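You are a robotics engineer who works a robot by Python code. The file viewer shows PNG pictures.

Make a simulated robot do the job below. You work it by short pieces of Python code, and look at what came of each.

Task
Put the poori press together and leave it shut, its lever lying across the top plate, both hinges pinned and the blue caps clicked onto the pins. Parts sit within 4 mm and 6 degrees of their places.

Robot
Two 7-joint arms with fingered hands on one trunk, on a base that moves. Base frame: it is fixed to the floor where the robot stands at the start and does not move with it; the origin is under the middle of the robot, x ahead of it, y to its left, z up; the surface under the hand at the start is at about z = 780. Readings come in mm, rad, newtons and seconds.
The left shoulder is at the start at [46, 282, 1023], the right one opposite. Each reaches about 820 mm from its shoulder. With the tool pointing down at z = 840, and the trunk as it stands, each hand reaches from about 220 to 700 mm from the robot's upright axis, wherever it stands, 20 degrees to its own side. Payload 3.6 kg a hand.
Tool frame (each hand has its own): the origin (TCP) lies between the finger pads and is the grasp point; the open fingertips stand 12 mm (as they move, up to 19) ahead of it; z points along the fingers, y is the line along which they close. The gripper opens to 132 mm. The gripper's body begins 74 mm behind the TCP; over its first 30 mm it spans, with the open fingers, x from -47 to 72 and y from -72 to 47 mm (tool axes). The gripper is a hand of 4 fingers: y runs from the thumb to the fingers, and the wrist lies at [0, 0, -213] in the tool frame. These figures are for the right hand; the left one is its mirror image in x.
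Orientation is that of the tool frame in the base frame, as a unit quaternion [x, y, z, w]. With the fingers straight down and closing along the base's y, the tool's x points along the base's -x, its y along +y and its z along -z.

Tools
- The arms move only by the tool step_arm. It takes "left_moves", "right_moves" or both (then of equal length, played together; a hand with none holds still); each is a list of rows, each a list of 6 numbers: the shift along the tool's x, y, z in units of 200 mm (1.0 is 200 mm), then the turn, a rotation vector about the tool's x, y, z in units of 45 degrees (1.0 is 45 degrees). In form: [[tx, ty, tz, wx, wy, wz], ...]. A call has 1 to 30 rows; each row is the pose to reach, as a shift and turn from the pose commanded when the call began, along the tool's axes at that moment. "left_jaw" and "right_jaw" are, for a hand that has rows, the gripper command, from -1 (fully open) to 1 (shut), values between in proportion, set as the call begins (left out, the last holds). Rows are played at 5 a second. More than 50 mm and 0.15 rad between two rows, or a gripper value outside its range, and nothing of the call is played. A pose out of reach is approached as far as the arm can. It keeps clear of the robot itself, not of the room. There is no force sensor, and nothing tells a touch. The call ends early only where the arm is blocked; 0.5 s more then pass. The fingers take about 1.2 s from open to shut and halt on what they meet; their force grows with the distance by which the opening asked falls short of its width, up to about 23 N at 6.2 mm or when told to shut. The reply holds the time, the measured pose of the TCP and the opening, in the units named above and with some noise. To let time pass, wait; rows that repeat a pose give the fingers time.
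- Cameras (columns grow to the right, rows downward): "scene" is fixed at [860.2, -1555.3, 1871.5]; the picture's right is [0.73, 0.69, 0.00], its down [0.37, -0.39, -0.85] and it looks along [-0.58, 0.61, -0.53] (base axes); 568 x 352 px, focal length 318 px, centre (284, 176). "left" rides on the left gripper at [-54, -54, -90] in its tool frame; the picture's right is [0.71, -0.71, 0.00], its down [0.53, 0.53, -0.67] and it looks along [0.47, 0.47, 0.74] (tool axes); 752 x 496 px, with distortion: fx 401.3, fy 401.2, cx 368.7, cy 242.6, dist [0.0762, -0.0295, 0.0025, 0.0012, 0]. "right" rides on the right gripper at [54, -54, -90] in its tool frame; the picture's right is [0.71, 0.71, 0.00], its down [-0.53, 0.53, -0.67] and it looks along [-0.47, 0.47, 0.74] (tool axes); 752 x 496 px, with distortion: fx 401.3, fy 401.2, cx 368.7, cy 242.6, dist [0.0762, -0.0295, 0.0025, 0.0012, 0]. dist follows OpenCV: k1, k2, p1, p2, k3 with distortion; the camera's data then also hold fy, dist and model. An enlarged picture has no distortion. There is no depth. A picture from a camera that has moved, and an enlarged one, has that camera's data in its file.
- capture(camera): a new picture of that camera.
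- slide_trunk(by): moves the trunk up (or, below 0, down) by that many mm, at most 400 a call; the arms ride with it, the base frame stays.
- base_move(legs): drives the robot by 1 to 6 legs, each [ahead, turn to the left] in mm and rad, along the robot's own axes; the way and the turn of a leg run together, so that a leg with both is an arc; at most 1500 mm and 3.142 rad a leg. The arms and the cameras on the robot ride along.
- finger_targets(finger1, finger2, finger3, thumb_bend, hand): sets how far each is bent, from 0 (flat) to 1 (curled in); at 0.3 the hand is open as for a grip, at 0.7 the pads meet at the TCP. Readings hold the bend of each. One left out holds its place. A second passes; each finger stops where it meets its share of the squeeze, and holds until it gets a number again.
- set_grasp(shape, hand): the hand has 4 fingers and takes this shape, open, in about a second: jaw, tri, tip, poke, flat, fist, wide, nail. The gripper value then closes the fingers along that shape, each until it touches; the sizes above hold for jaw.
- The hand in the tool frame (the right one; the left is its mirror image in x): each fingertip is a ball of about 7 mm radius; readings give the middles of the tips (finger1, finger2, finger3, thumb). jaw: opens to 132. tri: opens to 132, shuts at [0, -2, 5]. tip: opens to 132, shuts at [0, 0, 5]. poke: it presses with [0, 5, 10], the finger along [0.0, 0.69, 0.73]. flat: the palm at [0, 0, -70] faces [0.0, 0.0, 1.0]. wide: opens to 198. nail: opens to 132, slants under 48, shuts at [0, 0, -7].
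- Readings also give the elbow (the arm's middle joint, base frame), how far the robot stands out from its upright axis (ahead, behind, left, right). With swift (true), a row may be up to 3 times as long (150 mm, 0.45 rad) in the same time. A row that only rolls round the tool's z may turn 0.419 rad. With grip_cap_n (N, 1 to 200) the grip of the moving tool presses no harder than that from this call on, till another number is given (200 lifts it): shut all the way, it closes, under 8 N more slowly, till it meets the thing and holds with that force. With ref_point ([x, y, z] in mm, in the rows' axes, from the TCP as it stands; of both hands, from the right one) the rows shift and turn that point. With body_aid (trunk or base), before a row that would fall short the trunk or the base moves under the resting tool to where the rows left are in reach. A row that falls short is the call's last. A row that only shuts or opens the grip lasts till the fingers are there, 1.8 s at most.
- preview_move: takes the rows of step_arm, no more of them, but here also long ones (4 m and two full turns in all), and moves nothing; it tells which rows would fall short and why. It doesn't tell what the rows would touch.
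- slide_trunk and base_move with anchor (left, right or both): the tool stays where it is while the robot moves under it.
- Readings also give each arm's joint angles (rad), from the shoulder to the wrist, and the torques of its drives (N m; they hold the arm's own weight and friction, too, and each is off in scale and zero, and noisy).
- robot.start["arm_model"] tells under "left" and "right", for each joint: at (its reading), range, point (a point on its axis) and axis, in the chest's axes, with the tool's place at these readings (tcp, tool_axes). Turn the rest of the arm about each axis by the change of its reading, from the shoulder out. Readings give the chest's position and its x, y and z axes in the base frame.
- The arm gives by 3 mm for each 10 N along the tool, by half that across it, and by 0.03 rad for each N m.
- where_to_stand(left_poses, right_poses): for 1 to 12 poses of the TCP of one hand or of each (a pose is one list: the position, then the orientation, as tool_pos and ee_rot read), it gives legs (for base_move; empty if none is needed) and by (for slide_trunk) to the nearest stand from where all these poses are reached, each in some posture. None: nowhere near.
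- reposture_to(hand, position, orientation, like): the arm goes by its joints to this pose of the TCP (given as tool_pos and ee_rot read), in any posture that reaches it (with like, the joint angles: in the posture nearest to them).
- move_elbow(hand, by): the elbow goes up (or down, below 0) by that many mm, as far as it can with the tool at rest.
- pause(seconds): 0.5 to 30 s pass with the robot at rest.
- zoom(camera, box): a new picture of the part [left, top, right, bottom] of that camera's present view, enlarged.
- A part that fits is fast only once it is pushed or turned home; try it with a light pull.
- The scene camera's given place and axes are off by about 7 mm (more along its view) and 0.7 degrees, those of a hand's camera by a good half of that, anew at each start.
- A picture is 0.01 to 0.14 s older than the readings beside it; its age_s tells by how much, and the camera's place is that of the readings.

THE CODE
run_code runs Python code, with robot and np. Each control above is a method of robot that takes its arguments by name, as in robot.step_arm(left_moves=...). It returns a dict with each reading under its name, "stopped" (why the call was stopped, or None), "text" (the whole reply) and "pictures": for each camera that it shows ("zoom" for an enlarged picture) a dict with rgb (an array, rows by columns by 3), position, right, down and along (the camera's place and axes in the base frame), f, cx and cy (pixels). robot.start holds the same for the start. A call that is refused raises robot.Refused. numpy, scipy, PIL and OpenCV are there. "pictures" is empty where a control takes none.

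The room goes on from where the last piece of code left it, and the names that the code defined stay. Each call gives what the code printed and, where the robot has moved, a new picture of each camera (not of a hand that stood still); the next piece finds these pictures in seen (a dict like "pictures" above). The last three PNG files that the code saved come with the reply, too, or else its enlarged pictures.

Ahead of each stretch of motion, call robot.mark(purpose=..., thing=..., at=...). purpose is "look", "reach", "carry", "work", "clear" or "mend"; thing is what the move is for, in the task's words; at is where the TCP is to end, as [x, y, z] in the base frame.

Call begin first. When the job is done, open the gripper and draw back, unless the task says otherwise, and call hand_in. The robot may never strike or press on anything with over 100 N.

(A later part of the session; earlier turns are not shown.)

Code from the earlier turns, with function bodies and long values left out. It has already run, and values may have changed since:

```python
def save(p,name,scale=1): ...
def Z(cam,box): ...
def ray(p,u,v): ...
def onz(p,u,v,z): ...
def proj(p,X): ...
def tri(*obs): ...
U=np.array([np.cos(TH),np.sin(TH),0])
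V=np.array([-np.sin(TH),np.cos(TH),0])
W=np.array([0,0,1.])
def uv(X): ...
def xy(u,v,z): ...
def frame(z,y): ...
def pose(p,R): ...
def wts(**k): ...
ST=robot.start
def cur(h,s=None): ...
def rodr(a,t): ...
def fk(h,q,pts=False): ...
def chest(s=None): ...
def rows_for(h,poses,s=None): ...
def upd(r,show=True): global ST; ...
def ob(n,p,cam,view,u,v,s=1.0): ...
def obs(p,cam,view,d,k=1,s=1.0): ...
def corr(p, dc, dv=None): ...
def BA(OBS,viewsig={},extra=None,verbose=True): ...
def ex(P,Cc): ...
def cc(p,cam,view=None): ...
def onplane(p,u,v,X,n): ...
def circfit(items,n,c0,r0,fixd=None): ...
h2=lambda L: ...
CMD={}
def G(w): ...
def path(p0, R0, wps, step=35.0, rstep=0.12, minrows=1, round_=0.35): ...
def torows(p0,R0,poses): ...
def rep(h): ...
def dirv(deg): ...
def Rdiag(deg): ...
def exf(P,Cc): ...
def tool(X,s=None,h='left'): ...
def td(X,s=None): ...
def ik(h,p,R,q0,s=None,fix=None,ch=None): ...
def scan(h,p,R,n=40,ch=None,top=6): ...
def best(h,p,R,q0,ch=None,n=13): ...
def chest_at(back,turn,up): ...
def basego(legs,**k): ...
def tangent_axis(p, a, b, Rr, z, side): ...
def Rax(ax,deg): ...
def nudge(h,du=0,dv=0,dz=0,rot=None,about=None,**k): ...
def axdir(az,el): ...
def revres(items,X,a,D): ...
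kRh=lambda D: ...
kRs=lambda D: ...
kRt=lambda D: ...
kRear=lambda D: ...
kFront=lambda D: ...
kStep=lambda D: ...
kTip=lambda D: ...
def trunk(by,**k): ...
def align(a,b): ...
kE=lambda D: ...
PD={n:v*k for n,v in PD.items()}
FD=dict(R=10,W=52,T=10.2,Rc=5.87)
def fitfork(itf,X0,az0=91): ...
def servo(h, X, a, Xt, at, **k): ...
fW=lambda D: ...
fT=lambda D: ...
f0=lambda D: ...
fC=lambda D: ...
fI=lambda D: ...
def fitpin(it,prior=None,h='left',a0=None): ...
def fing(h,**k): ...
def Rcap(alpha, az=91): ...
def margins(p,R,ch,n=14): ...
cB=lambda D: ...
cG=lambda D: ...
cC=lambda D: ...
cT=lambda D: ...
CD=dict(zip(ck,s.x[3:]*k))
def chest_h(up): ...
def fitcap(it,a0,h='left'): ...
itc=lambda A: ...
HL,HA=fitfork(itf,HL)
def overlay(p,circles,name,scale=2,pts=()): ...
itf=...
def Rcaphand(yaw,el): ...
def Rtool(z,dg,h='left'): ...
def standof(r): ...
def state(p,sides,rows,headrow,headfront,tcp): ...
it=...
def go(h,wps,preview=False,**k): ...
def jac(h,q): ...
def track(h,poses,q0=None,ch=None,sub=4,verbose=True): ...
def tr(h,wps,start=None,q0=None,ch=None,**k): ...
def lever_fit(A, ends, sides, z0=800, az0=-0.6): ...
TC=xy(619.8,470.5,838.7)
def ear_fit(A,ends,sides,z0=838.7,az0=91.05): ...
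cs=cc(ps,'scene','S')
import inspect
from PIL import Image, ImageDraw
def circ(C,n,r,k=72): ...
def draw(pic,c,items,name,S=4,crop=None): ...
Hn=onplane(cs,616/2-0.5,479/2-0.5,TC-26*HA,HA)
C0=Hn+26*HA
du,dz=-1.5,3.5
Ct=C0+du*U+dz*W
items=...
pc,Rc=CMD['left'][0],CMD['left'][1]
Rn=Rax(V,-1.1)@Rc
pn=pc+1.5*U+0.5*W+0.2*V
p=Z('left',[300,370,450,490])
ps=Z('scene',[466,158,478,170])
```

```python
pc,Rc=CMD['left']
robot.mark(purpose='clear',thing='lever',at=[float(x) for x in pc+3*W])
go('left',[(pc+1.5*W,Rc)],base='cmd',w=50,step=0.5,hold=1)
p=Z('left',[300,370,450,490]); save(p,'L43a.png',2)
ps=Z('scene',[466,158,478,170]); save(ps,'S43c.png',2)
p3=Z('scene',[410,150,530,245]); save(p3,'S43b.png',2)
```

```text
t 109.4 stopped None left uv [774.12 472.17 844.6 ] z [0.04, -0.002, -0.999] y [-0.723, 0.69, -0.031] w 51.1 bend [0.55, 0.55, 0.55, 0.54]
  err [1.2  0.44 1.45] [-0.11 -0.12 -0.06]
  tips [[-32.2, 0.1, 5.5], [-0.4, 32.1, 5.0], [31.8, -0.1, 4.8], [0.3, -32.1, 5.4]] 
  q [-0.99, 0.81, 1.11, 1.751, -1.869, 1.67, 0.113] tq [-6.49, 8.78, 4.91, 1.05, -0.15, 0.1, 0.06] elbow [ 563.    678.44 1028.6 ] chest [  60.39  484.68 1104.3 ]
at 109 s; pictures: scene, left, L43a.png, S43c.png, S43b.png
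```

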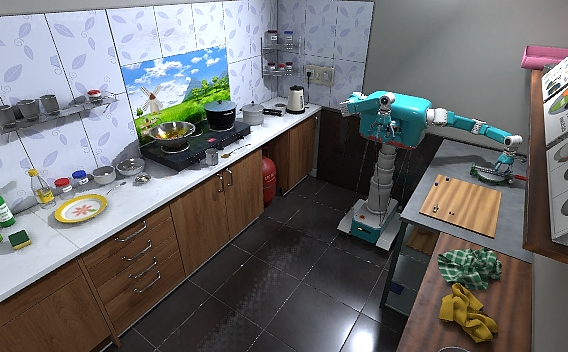

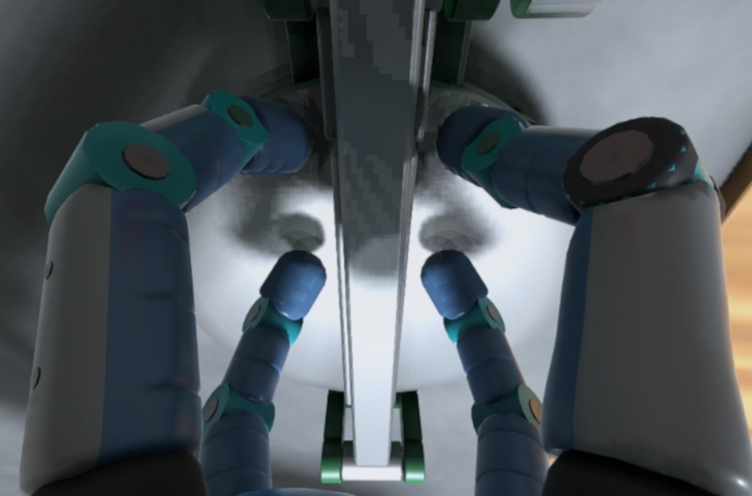

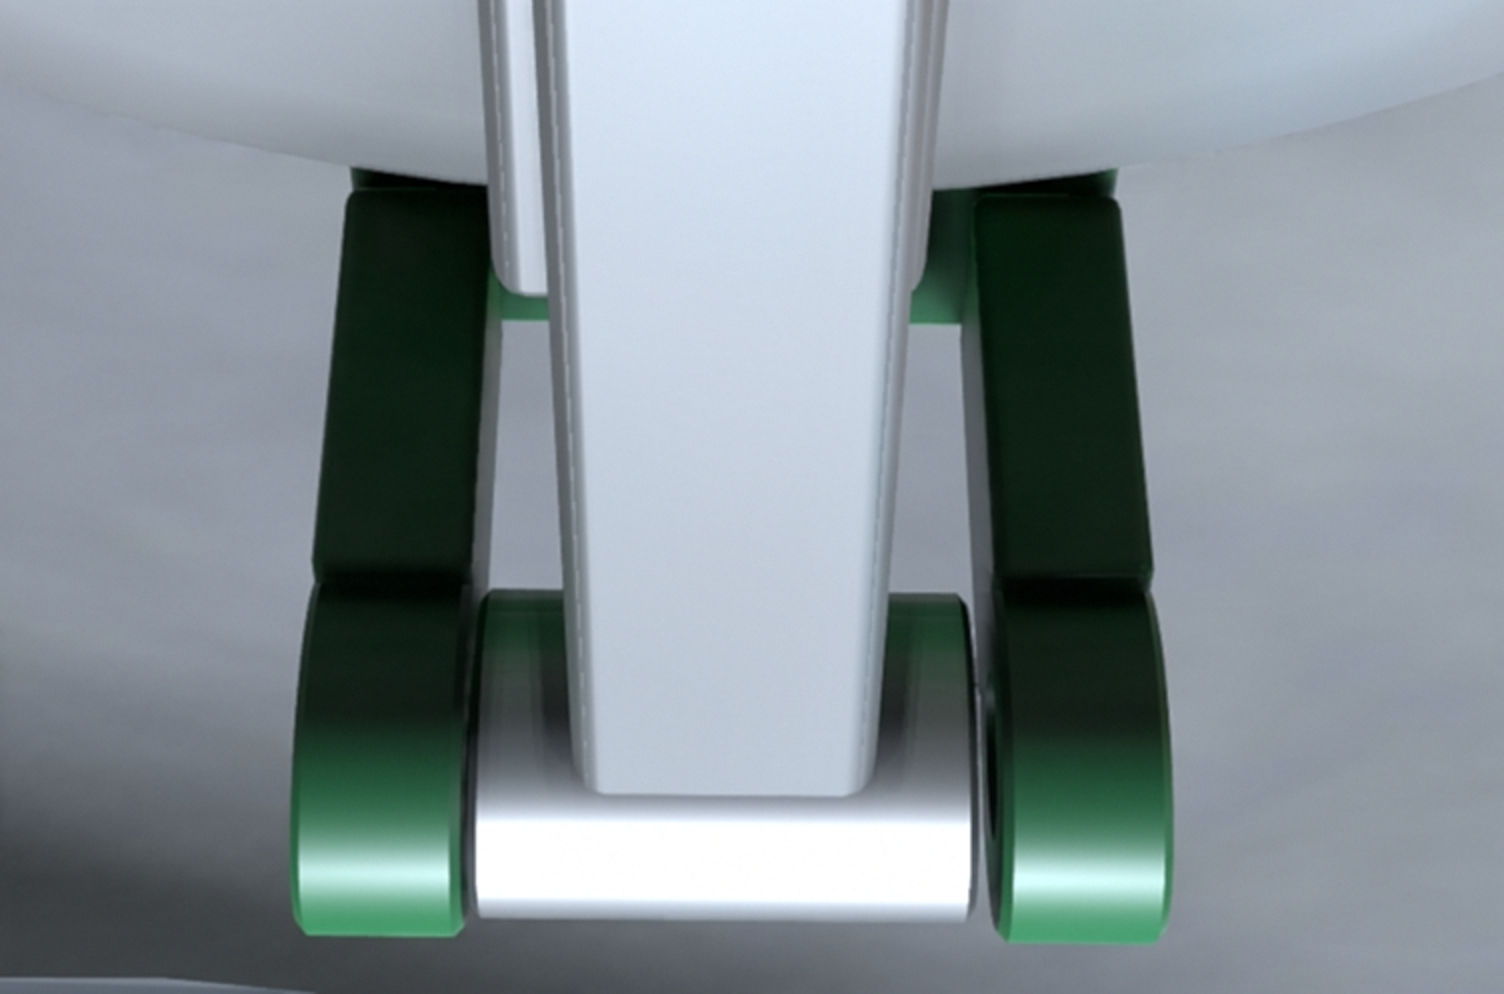

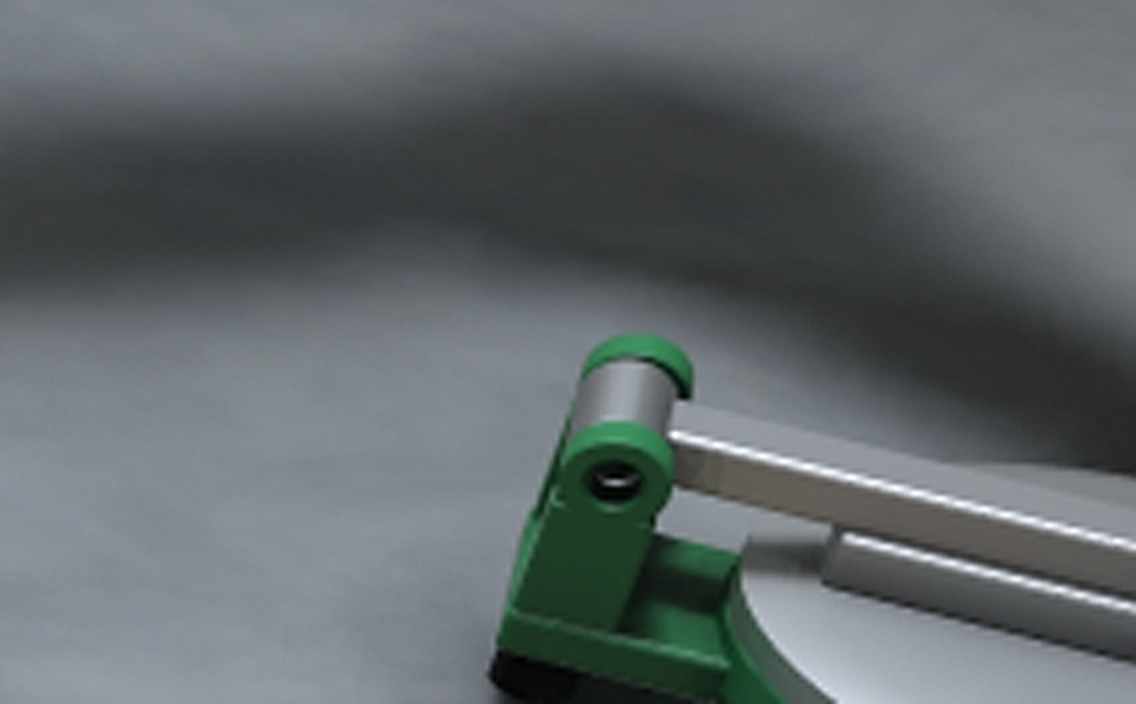

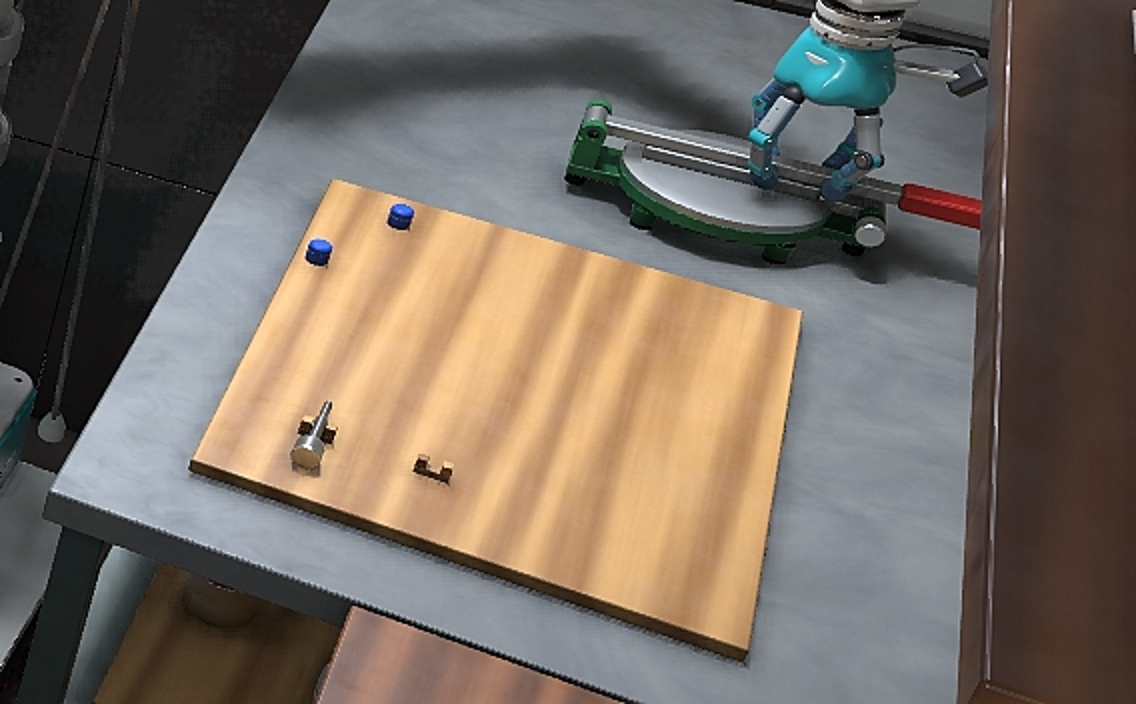

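```python
cs=cc(ps,'scene','S')
Hn=onplane(cs,616/2-0.5-0.4,479/2-0.5+3.3,TC-26*HA,HA); print(uv(Hn))
C0=Hn+26*HA
Ct=C0+0.6*HA
def sil(c,C,n,r,s0,s1):
    d=C-c['position']; e=np.cross(n,d); e/=np.linalg.norm(e)
    return [np.array([C+s0*n+sg*r*e,C+s1*n+sg*r*e]) for sg in(-1,1)]
items=[(circ(C0+s*HA,HA,10),'yellow') for s in(-26,26)]+[(circ(Ct+s*HA,HA,9),'red') for s in(15,)]+[(circ(Hn,HA,5.87),'yellow')]+[(x,'red') for x in sil(cs,Ct,HA,9,-15,15)]+[(x,'yellow') for x in sil(cs,C0,HA,10,-26,26)]
draw(ps,cs,items,'o.png',S=8,crop=(2050,1200,2950,2200))
```

```text
[619.19 444.48 838.7 ]
at 109 s; pictures: o.png
```

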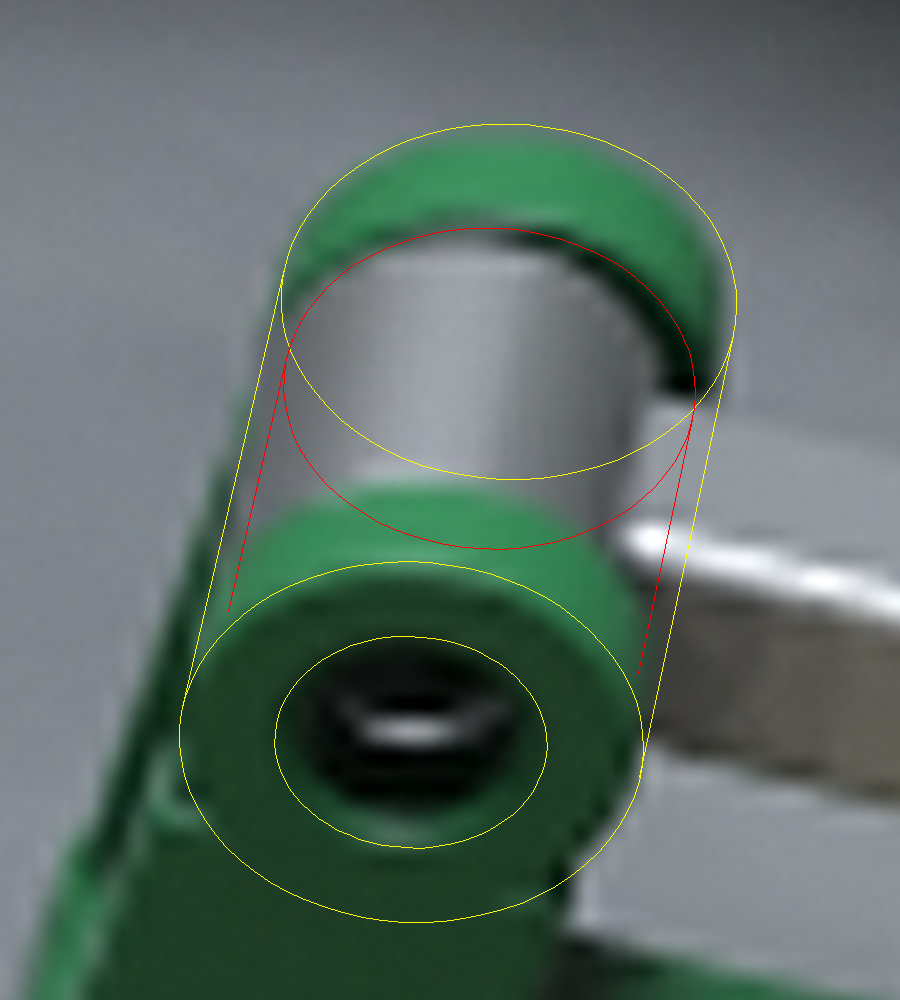

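```python
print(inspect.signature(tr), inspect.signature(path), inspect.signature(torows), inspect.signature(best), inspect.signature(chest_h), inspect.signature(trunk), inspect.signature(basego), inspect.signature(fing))
ps=Z('scene',[432,205,452,220]); save(ps,'S44.png',2)
cs=cc(ps,'scene','S')
pc,Rc=CMD['left']
wps=[(xy(770,470,905),Rc),(xy(660,250,930),Rdiag(140)),(xy(520,-70,900),Rdiag(95)),(xy(500,-107,845),Rdiag(90)),(xy(500,-107,805),Rdiag(90))]
r=tr('left',wps)
print(r)
```

```text
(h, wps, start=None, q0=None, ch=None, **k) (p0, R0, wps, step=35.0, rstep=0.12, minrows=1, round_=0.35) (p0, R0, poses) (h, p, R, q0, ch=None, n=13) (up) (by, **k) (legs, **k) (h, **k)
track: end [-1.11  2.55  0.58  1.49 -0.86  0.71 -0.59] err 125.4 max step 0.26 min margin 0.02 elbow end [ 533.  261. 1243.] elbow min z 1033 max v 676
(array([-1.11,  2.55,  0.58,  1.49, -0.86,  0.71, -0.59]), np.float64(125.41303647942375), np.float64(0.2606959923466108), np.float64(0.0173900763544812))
at 109 s; pictures: S44.png
```

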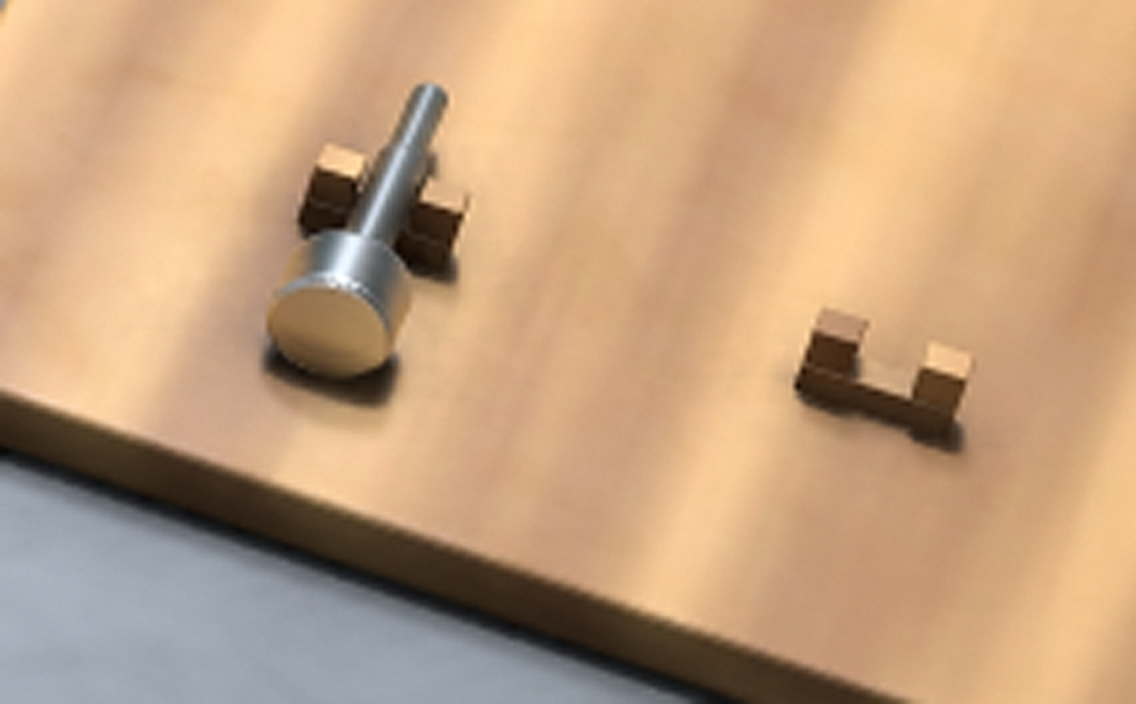

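```python
print(robot.start['arm_model']['left'].keys() if isinstance(robot.start['arm_model']['left'],dict) else '')
Pr=onz(cs,329/2-.5,329/2-.5,801); Pt=onz(cs,432/2-.5,92/2-.5,801); print(uv(Pr),uv(Pt))
q0=np.array(ST['left_joint angles'])
print(chest())
for z in (805,845):
    print(z,best('left',xy(500,-107,z),Rdiag(90),q0))
print('insert',best('left',xy(619,380,843),Rdiag(91),q0))
print(robot.start['arm_model']['left'])
```

```text
dict_keys(['at', 'range', 'point', 'axis', 'slides', 'tcp', 'tool_axes'])
[ 499.15 -109.6   801.  ] [500.75 -29.83 801.  ]
(array([ -33.2,  487.3, 1104.3]), array([[ 0.15,  0.99,  0.01],
       [-0.99,  0.15, -0.05],
       [-0.05, -0.  ,  1.  ]]))
805 (np.float64(0.5774378487705634), array([ 1.16,  0.92, -1.09,  0.81, -1.67,  1.43, -0.65]), array([ 509.,  179., 1061.]))
845 (np.float64(0.5631921257603958), array([ 1.27,  0.99, -1.23,  0.87, -1.55,  1.44, -0.62]), array([ 517.,  180., 1094.]))
insert (np.float64(0.21103657559947298), array([-0.92,  0.83,  0.93,  2.3 , -1.85,  1.75, -0.85]), array([ 567.,  661., 1012.]))
{'at': [0.30037, 2.27626, 0.41015, 1.89682, -0.67614, 1.81462, -0.95295], 'range': [[-1.15192, 2.96706], [-0.40143, 2.56563], [-2.56563, 2.56563], [0.03491, 2.51327], [-2.86234, 2.86234], [-2.00713, 2.00713], [-3.00197, 3.00197]], 'point': [[19.1, 214.5, 1.4], [25.0, 282.3, 2.3], [14.0, 354.0, 61.4], [10.8, 511.7, 215.3], [85.2, 478.0, 267.0], [234.8, 367.9, 329.1], [240.1, 367.9, 274.3]], 'axis': [[0.0002, -0.9553, -0.2956], [0.955, -0.0875, 0.2834], [0.1172, -0.7665, -0.6314], [0.6307, 0.5486, -0.5489], [-0.7642, 0.5619, -0.3167], [0.5763, 0.8154, 0.056], [-0.0966, -0.0001, 0.9953]], 'slides': [False, False, False, False, False, False, False], 'tcp': [255.4, 368.0, 117.2], 'tool_axes': [[-0.9953, -0.0005, -0.0966], [-0.0005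, 1.0, 0.0001], [0.0966, 0.0001, -0.9953]]}
at 109 s; pictures: none, as the robot has not moved
```

```python
import io,contextlib,itertools
def trq(*a,**k):
    with contextlib.redirect_stdout(io.StringIO()) as f: r=tr(*a,**k)
    return r,f.getvalue()
pc,Rc=CMD['left']
out=[]
for (um,vm,zm) in [(780,250,900),(760,200,900),(740,150,900),(720,200,900),(740,150,870),(700,100,880),(780,200,940),(740,130,950)]:
  for dm in (170,140,110):
    wps=[(xy(775,468,890),Rc),(xy(um,vm,zm),Rdiag(dm)),(xy(560,-60,875),Rdiag(100)),(xy(500,-103,845),Rdiag(89))]
    r,s=trq('left',wps)
    print((um,vm,zm,dm),s.strip())
```

```text
(780, 250, 900, 170) track: end [ 1.05  0.87 -0.61  0.89 -2.03  1.68 -0.68] err 0.0 max step 0.18 min margin 0.15 elbow end [ 510.  186. 1039.] elbow min z 1033 max v 675
(780, 250, 900, 140) track: end [ 1.05  0.87 -0.61  0.9  -2.02  1.68 -0.68] err 0.0 max step 0.20 min margin 0.15 elbow end [ 511.  186. 1039.] elbow min z 1033 max v 675
(780, 250, 900, 110) track: end [ 1.05  0.88 -0.62  0.9  -2.02  1.68 -0.67] err 0.0 max step 0.22 min margin 0.14 elbow end [ 511.  186. 1040.] elbow min z 1033 max v 675
(760, 200, 900, 170) track: end [ 1.05  0.87 -0.61  0.89 -2.03  1.68 -0.68] err 0.0 max step 0.16 min margin 0.15 elbow end [ 510.  186. 1039.] elbow min z 1033 max v 675
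(760, 200, 900, 140) track: end [ 1.05  0.87 -0.61  0.89 -2.03  1.68 -0.68] err 0.0 max step 0.19 min margin 0.15 elbow end [ 510.  186. 1039.] elbow min z 1033 max v 675
(760, 200, 900, 110) track: end [ 1.05  0.87 -0.61  0.89 -2.02  1.68 -0.68] err 0.0 max step 0.20 min margin 0.14 elbow end [ 510.  186. 1039.] elbow min z 1033 max v 675
(740, 150, 900, 170) track: end [ 1.05  0.87 -0.61  0.89 -2.03  1.68 -0.68] err 0.0 max step 0.19 min margin 0.15 elbow end [ 510.  186. 1039.] elbow min z 1034 max v 675
(740, 150, 900, 140) track: end [ 1.05  0.87 -0.61  0.89 -2.03  1.68 -0.68] err 0.0 max step 0.21 min margin 0.15 elbow end [ 510.  186. 1039.] elbow min z 1033 max v 675
(740, 150, 900, 110) track: end [ 1.05  0.87 -0.6   0.89 -2.03  1.68 -0.68] err 0.0 max step 0.21 min margin 0.15 elbow end [ 510.  186. 1039.] elbow min z 1034 max v 675
(720, 200, 900, 170) track: end [ 1.05  0.88 -0.62  0.9  -2.01  1.67 -0.67] err 0.0 max step 0.18 min margin 0.15 elbow end [ 511.  186. 1040.] elbow min z 1033 max v 675
(720, 200, 900, 140) track: end [ 1.06  0.88 -0.63  0.9  -2.01  1.67 -0.67] err 0.0 max step 0.24 min margin 0.15 elbow end [ 511.  186. 1041.] elbow min z 1034 max v 675
(720, 200, 900, 110) track: end [ 1.06  0.88 -0.64  0.9  -2.    1.67 -0.67] err 0.0 max step 0.28 min margin 0.14 elbow end [ 512.  186. 1042.] elbow min z 1034 max v 675
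(740, 150, 870, 170) track: end [ 1.04  0.86 -0.58  0.89 -2.05  1.69 -0.68] err 0.0 max step 0.17 min margin 0.15 elbow end [ 509.  186. 1036.] elbow min z 1034 max v 675
(740, 150, 870, 140) track: end [ 1.04  0.86 -0.57  0.89 -2.06  1.7  -0.68] err 0.0 max step 0.18 min margin 0.15 elbow end [ 509.  185. 1036.] elbow min z 1033 max v 675
(740, 150, 870, 110) track: end [ 1.04  0.86 -0.56  0.89 -2.07  1.7  -0.69] err 0.0 max step 0.18 min margin 0.15 elbow end [ 508.  185. 1035.] elbow min z 1034 max v 675
(700, 100, 880, 170) track: end [ 1.05  0.87 -0.61  0.89 -2.03  1.68 -0.68] err 0.0 max step 0.21 min margin 0.15 elbow end [ 510.  186. 1039.] elbow min z 1034 max v 675
(700, 100, 880, 140) track: end [ 1.05  0.87 -0.6   0.89 -2.03  1.68 -0.68] err 0.0 max step 0.23 min margin 0.15 elbow end [ 510.  186. 1038.] elbow min z 1034 max v 675
(700, 100, 880, 110) track: end [ 1.05  0.87 -0.59  0.89 -2.04  1.69 -0.68] err 0.0 max step 0.25 min margin 0.15 elbow end [ 509.  186. 1037.] elbow min z 1034 max v 675
(780, 200, 940, 170) track: end [ 1.06  0.89 -0.65  0.9  -1.99  1.67 -0.67] err 0.0 max step 0.21 min margin 0.15 elbow end [ 512.  186. 1043.] elbow min z 1033 max v 675
(780, 200, 940, 140) track: end [ 1.06  0.89 -0.66  0.9  -1.98  1.66 -0.67] err 0.0 max step 0.27 min margin 0.15 elbow end [ 512.  186. 1043.] elbow min z 1034 max v 675
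(780, 200, 940, 110) track: end [ 1.07  0.89 -0.67  0.9  -1.98  1.66 -0.67] err 0.0 max step 0.31 min margin 0.14 elbow end [ 513.  186. 1044.] elbow min z 1034 max v 675
(740, 130, 950, 170) track: end [ 1.07  0.89 -0.68  0.9  -1.97  1.65 -0.66] err 0.0 max step 0.36 min margin 0.15 elbow end [ 513.  186. 1045.] elbow min z 1034 max v 675
(740, 130, 950, 140) track: end [ 1.07  0.89 -0.68  0.9  -1.97  1.65 -0.66] err 0.0 max step 0.47 min margin 0.15 elbow end [ 513.  186. 1045.] elbow min z 1034 max v 675
(740, 130, 950, 110) track: end [ 1.07  0.89 -0.68  0.9  -1.97  1.65 -0.66] err 0.0 max step 0.48 min margin 0.15 elbow end [ 513.  186. 1045.] elbow min z 1033 max v 675
at 109 s; pictures: none, as the robot has not moved
```

```python
pc,Rc=CMD['left']
robot.mark(purpose='reach',thing='second hinge pin',at=[float(x) for x in xy(499.3,-102,805)])
wps=[(pc+45*W,Rc),(xy(735,220,897),Rdiag(155)),(xy(560,-60,875),Rdiag(100)),(xy(499.3,-102,845),Rdiag(89))]
r,s=trq('left',wps);print(s)
go('left',wps,base='cmd',w=54)
p=Z('left',[280,120,470,330]); save(p,'L45a.png',2)
```

```text
track: end [ 1.05  0.88 -0.62  0.91 -2.02  1.68 -0.67] err 0.0 max step 0.22 min margin 0.14 elbow end [ 512.  187. 1039.] elbow min z 1034 max v 676

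t 115.2 stopped None left uv [ 500.55 -101.37  845.6 ] z [0.003, 0.001, -1.0] y [0.718, 0.696, 0.003] w 54.3 bend [0.54, 0.54, 0.54, 0.53]
  err [1.25 0.63 0.6 ] [ 0.05 -0.16  0.09]
  tips [[-33.6, -0.2, 5.4], [0.5, 34.2, 5.3], [34.6, 0.4, 4.4], [0.5, -33.8, 4.7]] 
  q [1.058, 0.902, -0.656, 0.927, -1.979, 1.672, -0.649] tq [14.74, 9.02, 3.48, 1.69, -0.1, -0.01, 0.07] elbow [ 513.24  188.74 1040.8 ] chest [  60.81  483.68 1102.3 ]
at 115 s; pictures: scene, left, L45a.png
```

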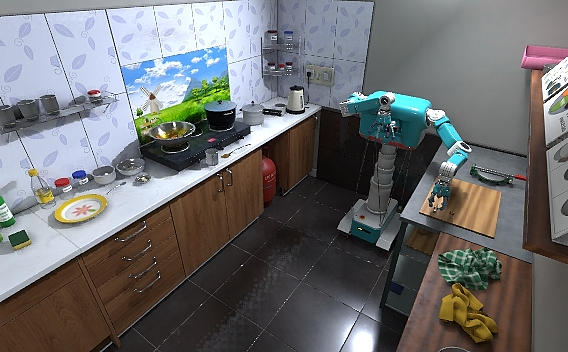

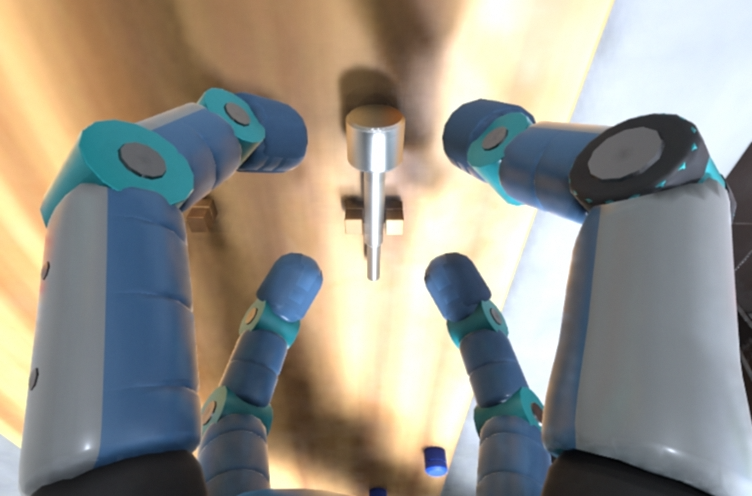

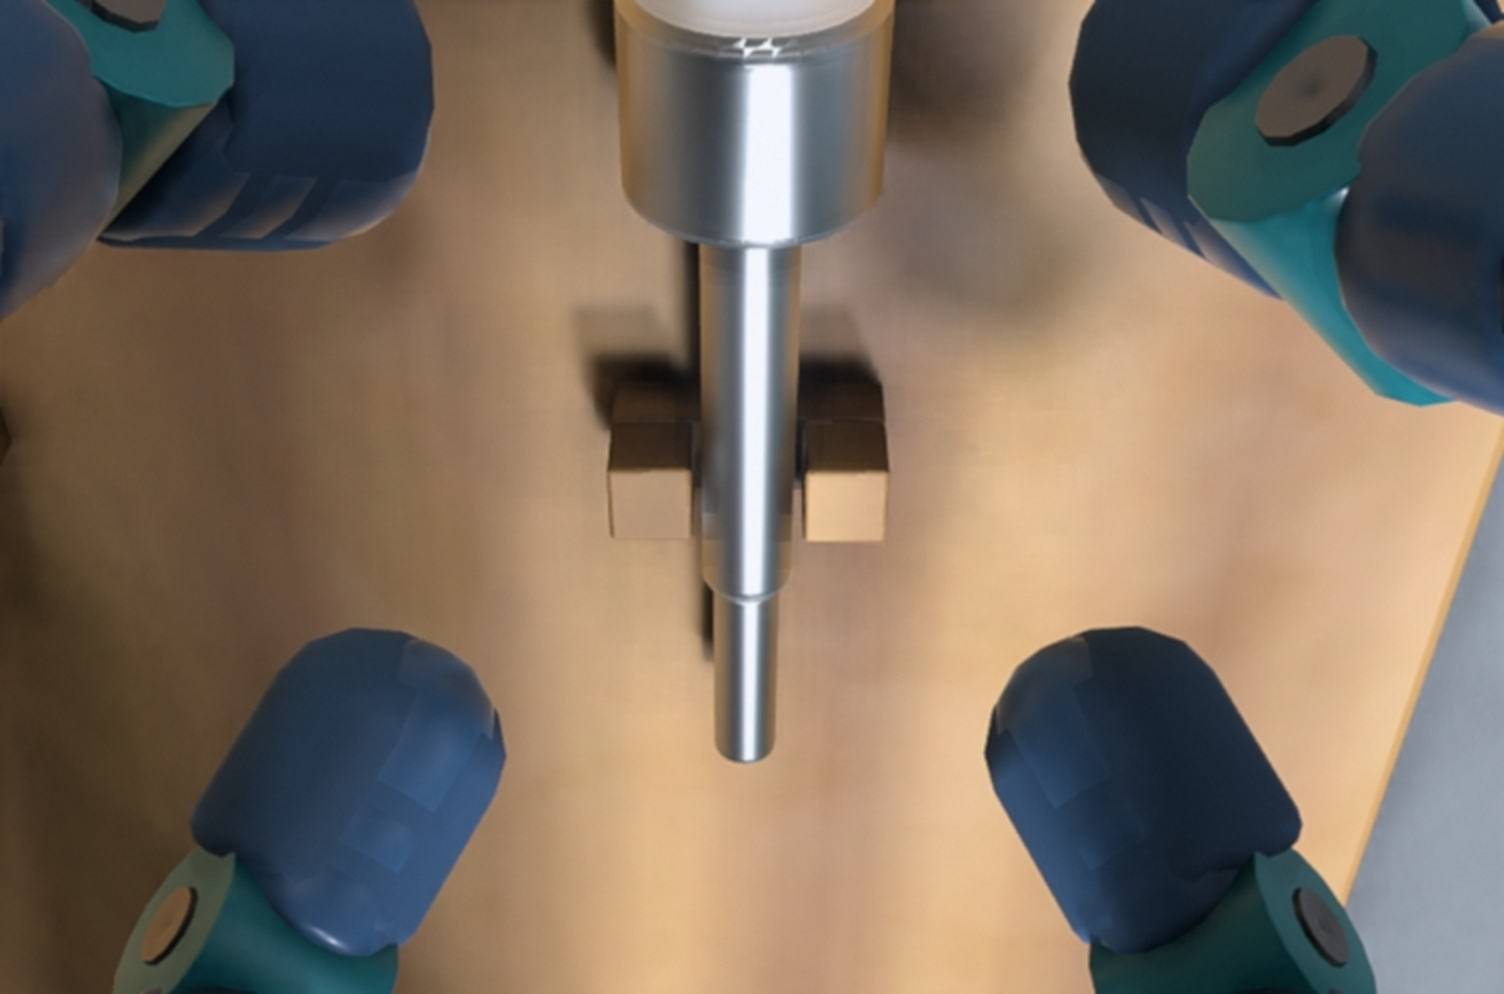

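```python
p45=Z('left',[300,95,450,290]); save(p45,'L45b.png',2)
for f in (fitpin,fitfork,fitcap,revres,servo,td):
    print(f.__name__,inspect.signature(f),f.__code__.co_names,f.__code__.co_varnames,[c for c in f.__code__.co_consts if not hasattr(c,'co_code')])
print(PD,FD,CD)
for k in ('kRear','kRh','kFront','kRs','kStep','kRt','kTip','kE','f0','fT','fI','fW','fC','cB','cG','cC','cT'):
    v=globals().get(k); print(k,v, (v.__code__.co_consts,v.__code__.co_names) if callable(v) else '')
def show(x,d=0):
    if isinstance(x,dict): return '{cam}' if 'along' in x else {k:show(v) for k,v in x.items()}
    if isinstance(x,(list,tuple)): return [show(y) for y in x[:4]]
    if callable(x): return 'fn'
    return x
print(show(it)); print(show(itf))
```

```text
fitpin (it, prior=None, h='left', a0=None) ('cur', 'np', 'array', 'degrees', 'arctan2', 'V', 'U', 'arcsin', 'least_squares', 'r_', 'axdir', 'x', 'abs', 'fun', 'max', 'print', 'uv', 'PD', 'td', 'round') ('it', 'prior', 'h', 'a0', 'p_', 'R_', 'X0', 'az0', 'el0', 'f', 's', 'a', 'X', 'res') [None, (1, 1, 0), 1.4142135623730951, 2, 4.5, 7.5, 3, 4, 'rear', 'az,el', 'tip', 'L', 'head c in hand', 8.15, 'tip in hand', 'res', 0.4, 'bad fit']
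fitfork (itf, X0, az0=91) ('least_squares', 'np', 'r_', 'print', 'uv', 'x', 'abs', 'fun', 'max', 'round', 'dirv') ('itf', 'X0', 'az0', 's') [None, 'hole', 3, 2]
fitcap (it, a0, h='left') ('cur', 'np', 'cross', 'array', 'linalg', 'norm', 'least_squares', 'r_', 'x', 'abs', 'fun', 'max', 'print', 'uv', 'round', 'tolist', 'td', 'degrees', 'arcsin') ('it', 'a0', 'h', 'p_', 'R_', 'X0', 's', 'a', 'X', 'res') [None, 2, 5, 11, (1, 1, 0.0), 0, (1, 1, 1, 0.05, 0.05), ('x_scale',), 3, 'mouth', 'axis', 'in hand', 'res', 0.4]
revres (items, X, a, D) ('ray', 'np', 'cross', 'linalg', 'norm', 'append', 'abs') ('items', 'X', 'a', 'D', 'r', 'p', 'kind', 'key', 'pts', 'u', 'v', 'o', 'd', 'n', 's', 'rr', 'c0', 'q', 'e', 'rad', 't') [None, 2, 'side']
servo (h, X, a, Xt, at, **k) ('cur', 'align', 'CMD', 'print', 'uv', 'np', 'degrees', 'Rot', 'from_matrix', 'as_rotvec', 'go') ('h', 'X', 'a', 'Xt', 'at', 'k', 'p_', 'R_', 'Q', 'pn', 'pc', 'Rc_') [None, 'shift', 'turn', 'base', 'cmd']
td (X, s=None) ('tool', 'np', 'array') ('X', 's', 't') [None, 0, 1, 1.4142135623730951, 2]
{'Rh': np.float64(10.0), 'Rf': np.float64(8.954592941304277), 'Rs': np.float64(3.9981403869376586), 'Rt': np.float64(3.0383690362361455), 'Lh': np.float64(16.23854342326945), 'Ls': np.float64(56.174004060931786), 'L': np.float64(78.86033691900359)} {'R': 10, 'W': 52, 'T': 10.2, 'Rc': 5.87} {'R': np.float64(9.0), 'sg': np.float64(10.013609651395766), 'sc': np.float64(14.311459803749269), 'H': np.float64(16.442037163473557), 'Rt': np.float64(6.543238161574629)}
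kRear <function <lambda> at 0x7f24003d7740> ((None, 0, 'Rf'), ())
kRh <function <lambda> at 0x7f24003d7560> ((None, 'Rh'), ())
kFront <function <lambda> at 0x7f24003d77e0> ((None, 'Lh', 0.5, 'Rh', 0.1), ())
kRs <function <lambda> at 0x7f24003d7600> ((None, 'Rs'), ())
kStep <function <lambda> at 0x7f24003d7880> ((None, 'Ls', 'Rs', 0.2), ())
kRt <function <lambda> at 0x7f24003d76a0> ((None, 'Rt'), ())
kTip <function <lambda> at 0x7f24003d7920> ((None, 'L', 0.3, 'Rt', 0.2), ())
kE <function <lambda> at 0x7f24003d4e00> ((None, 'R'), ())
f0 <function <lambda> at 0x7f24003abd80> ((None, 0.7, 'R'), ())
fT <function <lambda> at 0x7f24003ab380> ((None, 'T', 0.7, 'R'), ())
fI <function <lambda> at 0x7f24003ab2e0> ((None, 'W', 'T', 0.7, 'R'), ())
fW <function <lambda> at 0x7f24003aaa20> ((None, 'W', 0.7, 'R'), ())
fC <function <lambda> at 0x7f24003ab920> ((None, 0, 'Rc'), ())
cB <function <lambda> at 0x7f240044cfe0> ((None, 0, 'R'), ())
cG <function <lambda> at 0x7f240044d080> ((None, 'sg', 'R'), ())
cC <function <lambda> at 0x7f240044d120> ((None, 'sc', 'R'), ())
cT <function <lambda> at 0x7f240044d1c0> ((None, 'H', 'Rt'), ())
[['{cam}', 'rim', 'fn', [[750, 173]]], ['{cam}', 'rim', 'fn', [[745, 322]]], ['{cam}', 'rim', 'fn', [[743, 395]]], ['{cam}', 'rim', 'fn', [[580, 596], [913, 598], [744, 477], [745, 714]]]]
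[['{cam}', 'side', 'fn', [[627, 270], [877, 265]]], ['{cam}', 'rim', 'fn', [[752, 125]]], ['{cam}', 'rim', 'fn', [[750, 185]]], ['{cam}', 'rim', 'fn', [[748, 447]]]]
at 115 s; pictures: L45b.png
```

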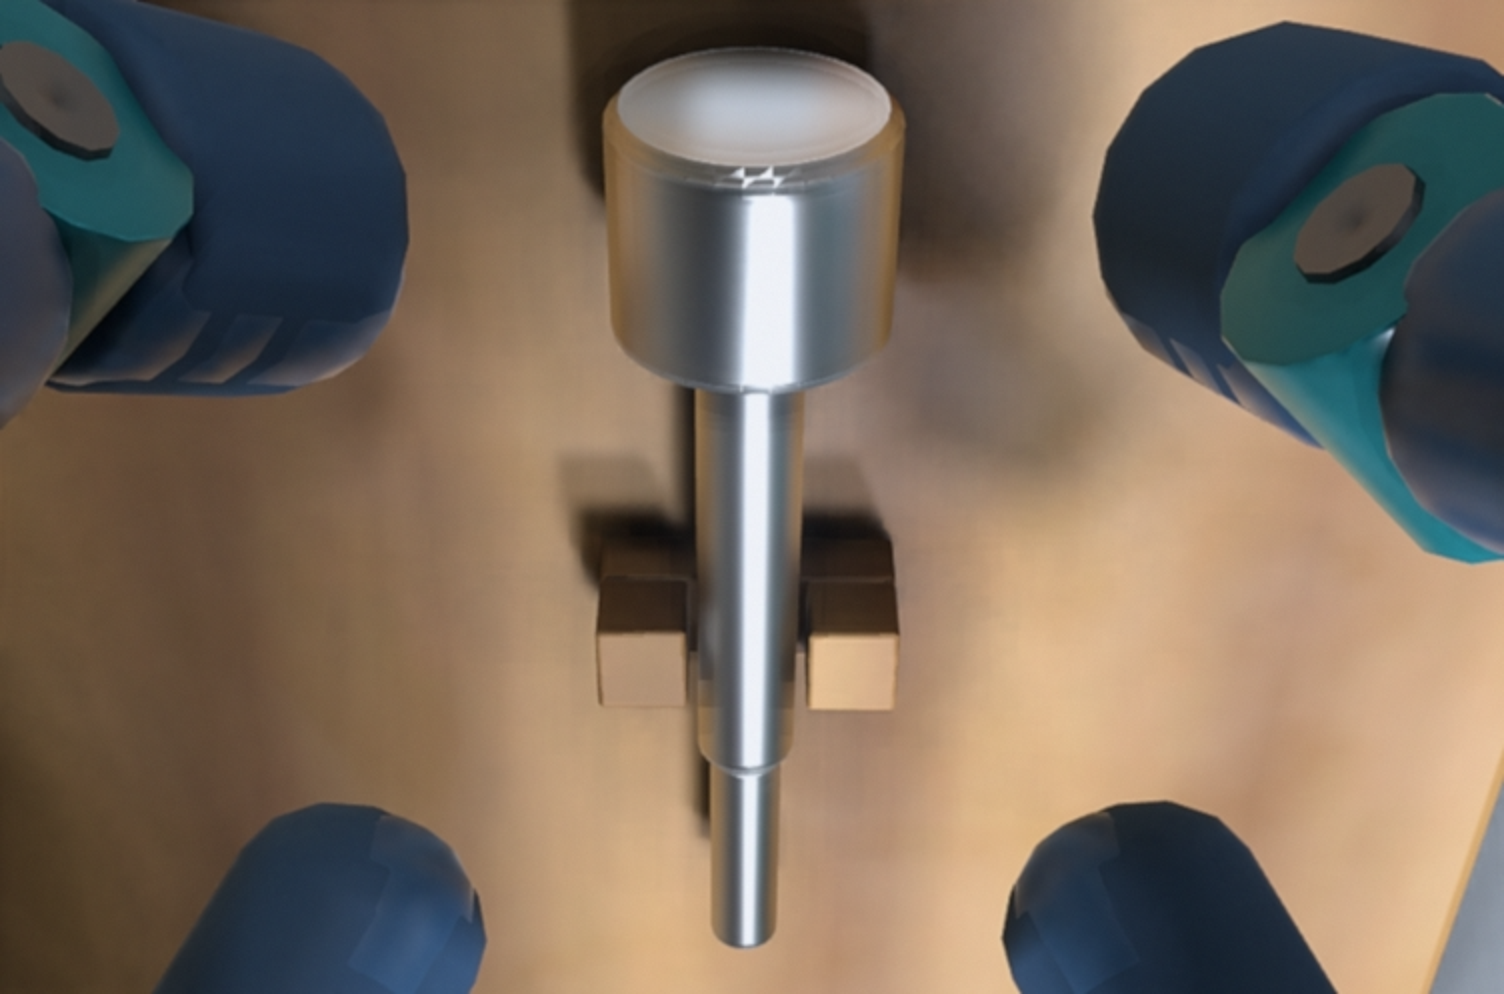

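```python
c=cc(p45,'left')
it=[(c,'rim',kRear,[(618,106),(891,108),(754,48),(754,166)]),
    (c,'side',kRh,[(603,140),(905,140),(610,310),(894,310)]),
    (c,'rim',kFront,[(750,392)]),
    (c,'side',kRs,[(696,420),(804,420),(699,740),(794,740)]),
    (c,'rim',kStep,[(746,775)]),
    (c,'side',kRt,[(711,800),(780,800),(712,920),(776,920)]),
    (c,'rim',kTip,[(744,947)])]
r=fitpin(it); print(r)
```

```text
rear [ 499.23 -118.01  823.15] az,el [88.74 -7.27] tip [500.95 -39.8  813.17] head c in hand [-8.59  1.07 23.47] tip in hand [61.54  0.67 32.48] res 5.04
Traceback (most recent call last):
  File "code104", line 9, in <module>
    r=fitpin(it); print(r)
  File "code47", line 8, in fitpin
    assert res<0.4,'bad fit'
           ^^^^^^^
AssertionError: bad fit
at 115 s; pictures: none, as the robot has not moved
```

```python
from scipy.optimize import least_squares
def fitpin2(it,X0,az=90,el=0):
    f=lambda x: revres(it,x[:3],axdir(x[3],x[4]),PD)
    s=least_squares(f,np.r_[X0,az,el]); a=axdir(s.x[3],s.x[4]); X=s.x[:3]
    print('rear',uv(X),'az,el',s.x[3:],'tip',uv(X+PD['L']*a),'head c',uv(X+8.15*a),'in hand',td(X+8.15*a),'res',np.abs(s.fun).max().round(2))
    return X,a
Xp,ap=fitpin2(it,xy(499,-110,801))
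```

```text
rear [ 499.27 -114.09  802.46] az,el [88.71 -0.18] tip [501.04 -35.25 802.21] head c [ 499.45 -105.94  802.44] in hand [-4.62  1.15 43.16] res 0.17
at 115 s; pictures: none, as the robot has not moved
```

```python
pc,Rc=CMD['left']
pn=pc+(-1.1*U-4.6*V-39.5*W)
robot.mark(purpose='reach',thing='second hinge pin',at=[float(x) for x in pn])
go('left',[(pc+(-1.1*U-4.6*V-15*W),Rdiag(88.7)),(pn,Rdiag(88.7))],base='cmd',step=12)
p=Z('left',[310,160,440,290]); save(p,'L46a.png',2)
```

```text
t 116.6 stopped None left uv [ 499.   -104.64  804.5 ] z [0.005, 0.002, -1.0] y [0.723, 0.691, 0.005] w 54.3 bend [0.54, 0.54, 0.54, 0.53]
  err [ 0.8   1.96 -1.  ] [ 0.09 -0.31  0.02]
  tips [[-33.6, -0.2, 5.4], [0.5, 34.2, 5.3], [34.6, 0.4, 4.4], [0.5, -33.8, 4.7]] 
  q [1.037, 0.848, -0.684, 0.836, -1.998, 1.587, -0.698] tq [14.62, 8.95, 2.98, 1.77, -0.09, 0.01, 0.08] elbow [ 503.81  184.76 1029.6 ] chest [  60.81  483.68 1102.3 ]
at 117 s; pictures: scene, left, L46a.png
```

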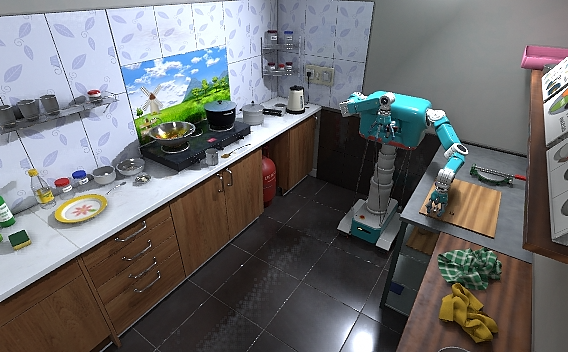

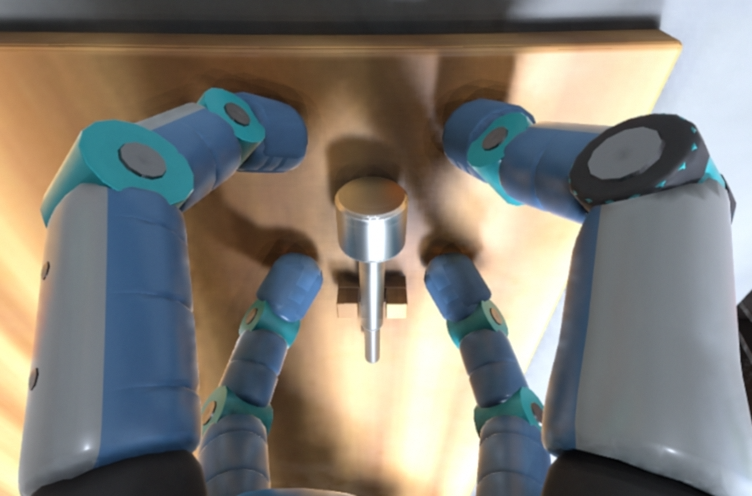

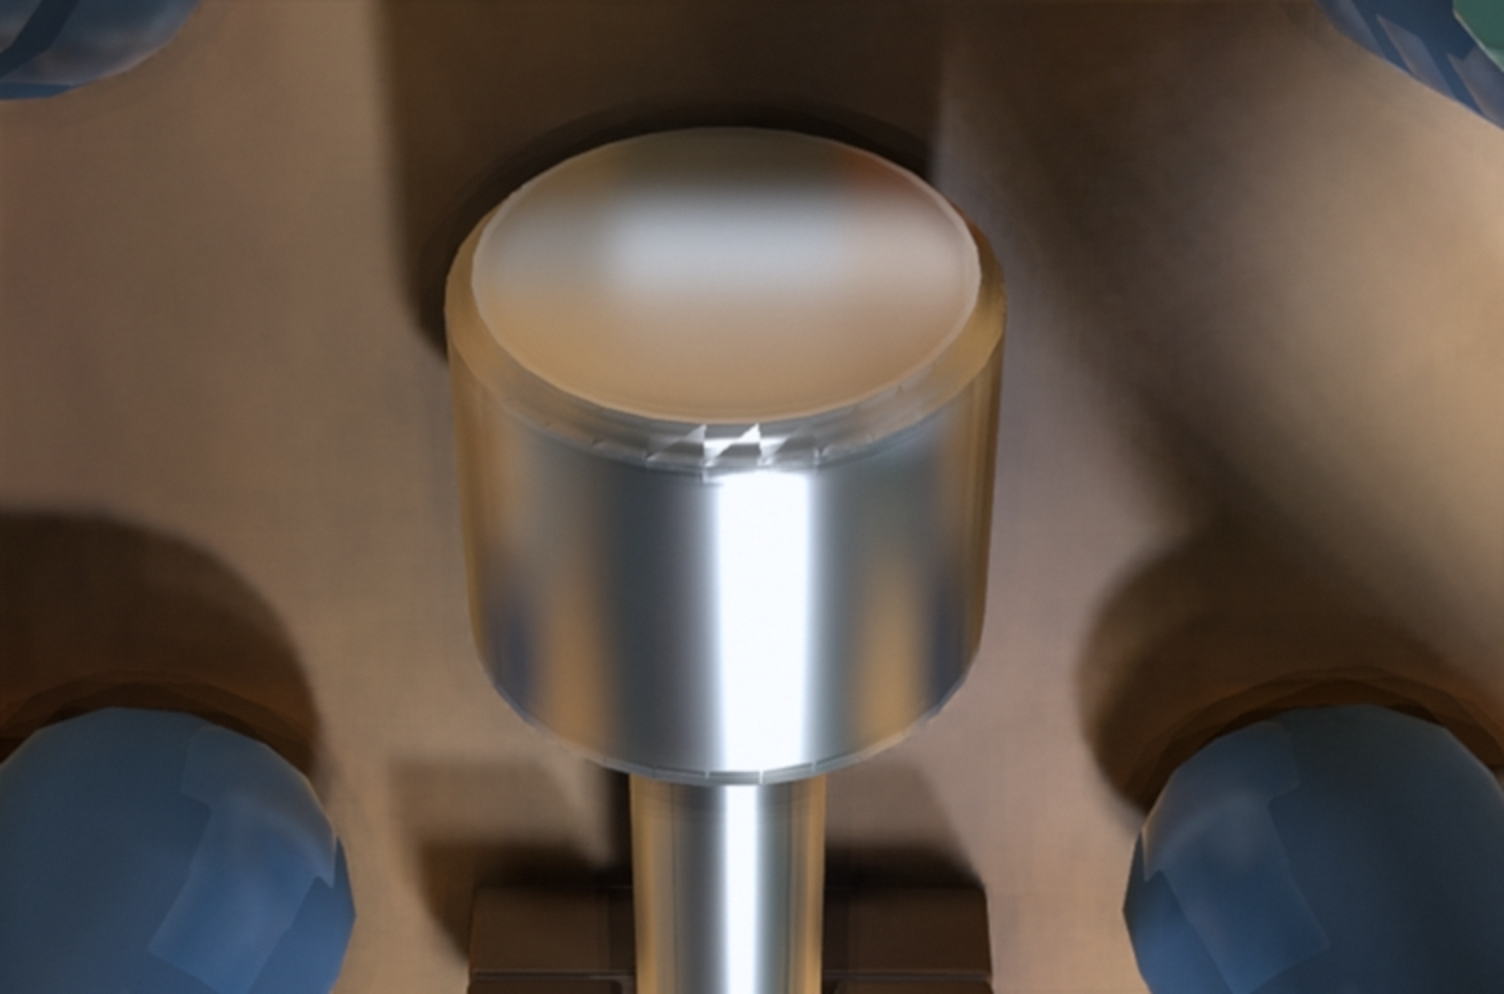

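```python
c=cc(p,'left')
it=[(c,'rim',kRear,[(472,272),(980,272),(726,127),(726,421)]),
    (c,'side',kRh,[(446,320),(1005,320),(470,620),(985,620)]),
    (c,'rim',kFront,[(730,785)]),
    (c,'side',kRs,[(631,800),(826,800),(636,980),(821,980)])]
f=lambda x: revres(it,x[:3],axdir(88.7,-0.2),PD)
s=least_squares(f,xy(499,-114,801)); X=s.x; a=axdir(88.7,-.2); print(uv(X),td(X+8.15*a),np.abs(s.fun).max())
```

```text
[ 498.68 -114.12  803.37] [-1.34  0.11  1.16] 0.1346167725823639
at 117 s; pictures: none, as the robot has not moved
```

```python
pc,Rc=CMD['left']
go('left',[(pc-1.3*V+1.6*W-0.2*U,Rc)],base='cmd',w=0,step=0.6,hold=4,grip_cap_n=10)
p=Z('left',[310,160,440,290]); save(p,'L47a.png',2)
```

```text
t 120.5 stopped None left uv [ 498.66 -107.42  806.7 ] z [0.004, -0.0, -1.0] y [0.725, 0.688, 0.003] w 20.6 bend [0.63, 0.67, 0.69, 0.64]
  err [ 0.66  0.48 -0.4 ] [-0.01 -0.26 -0.19]
  tips [[-19.0, -0.6, 5.0], [-0.1, 12.8, 3.8], [11.0, 0.6, 4.1], [-0.1, -14.8, 3.6]] 
  q [1.044, 0.846, -0.686, 0.827, -1.998, 1.587, -0.702] tq [15.66, 8.04, 3.08, 1.8, 0.06, 0.01, 0.08] elbow [ 504.26  182.33 1028.1 ] chest [  60.91  483.66 1102.3 ]
at 121 s; pictures: scene, left, L47a.png
```

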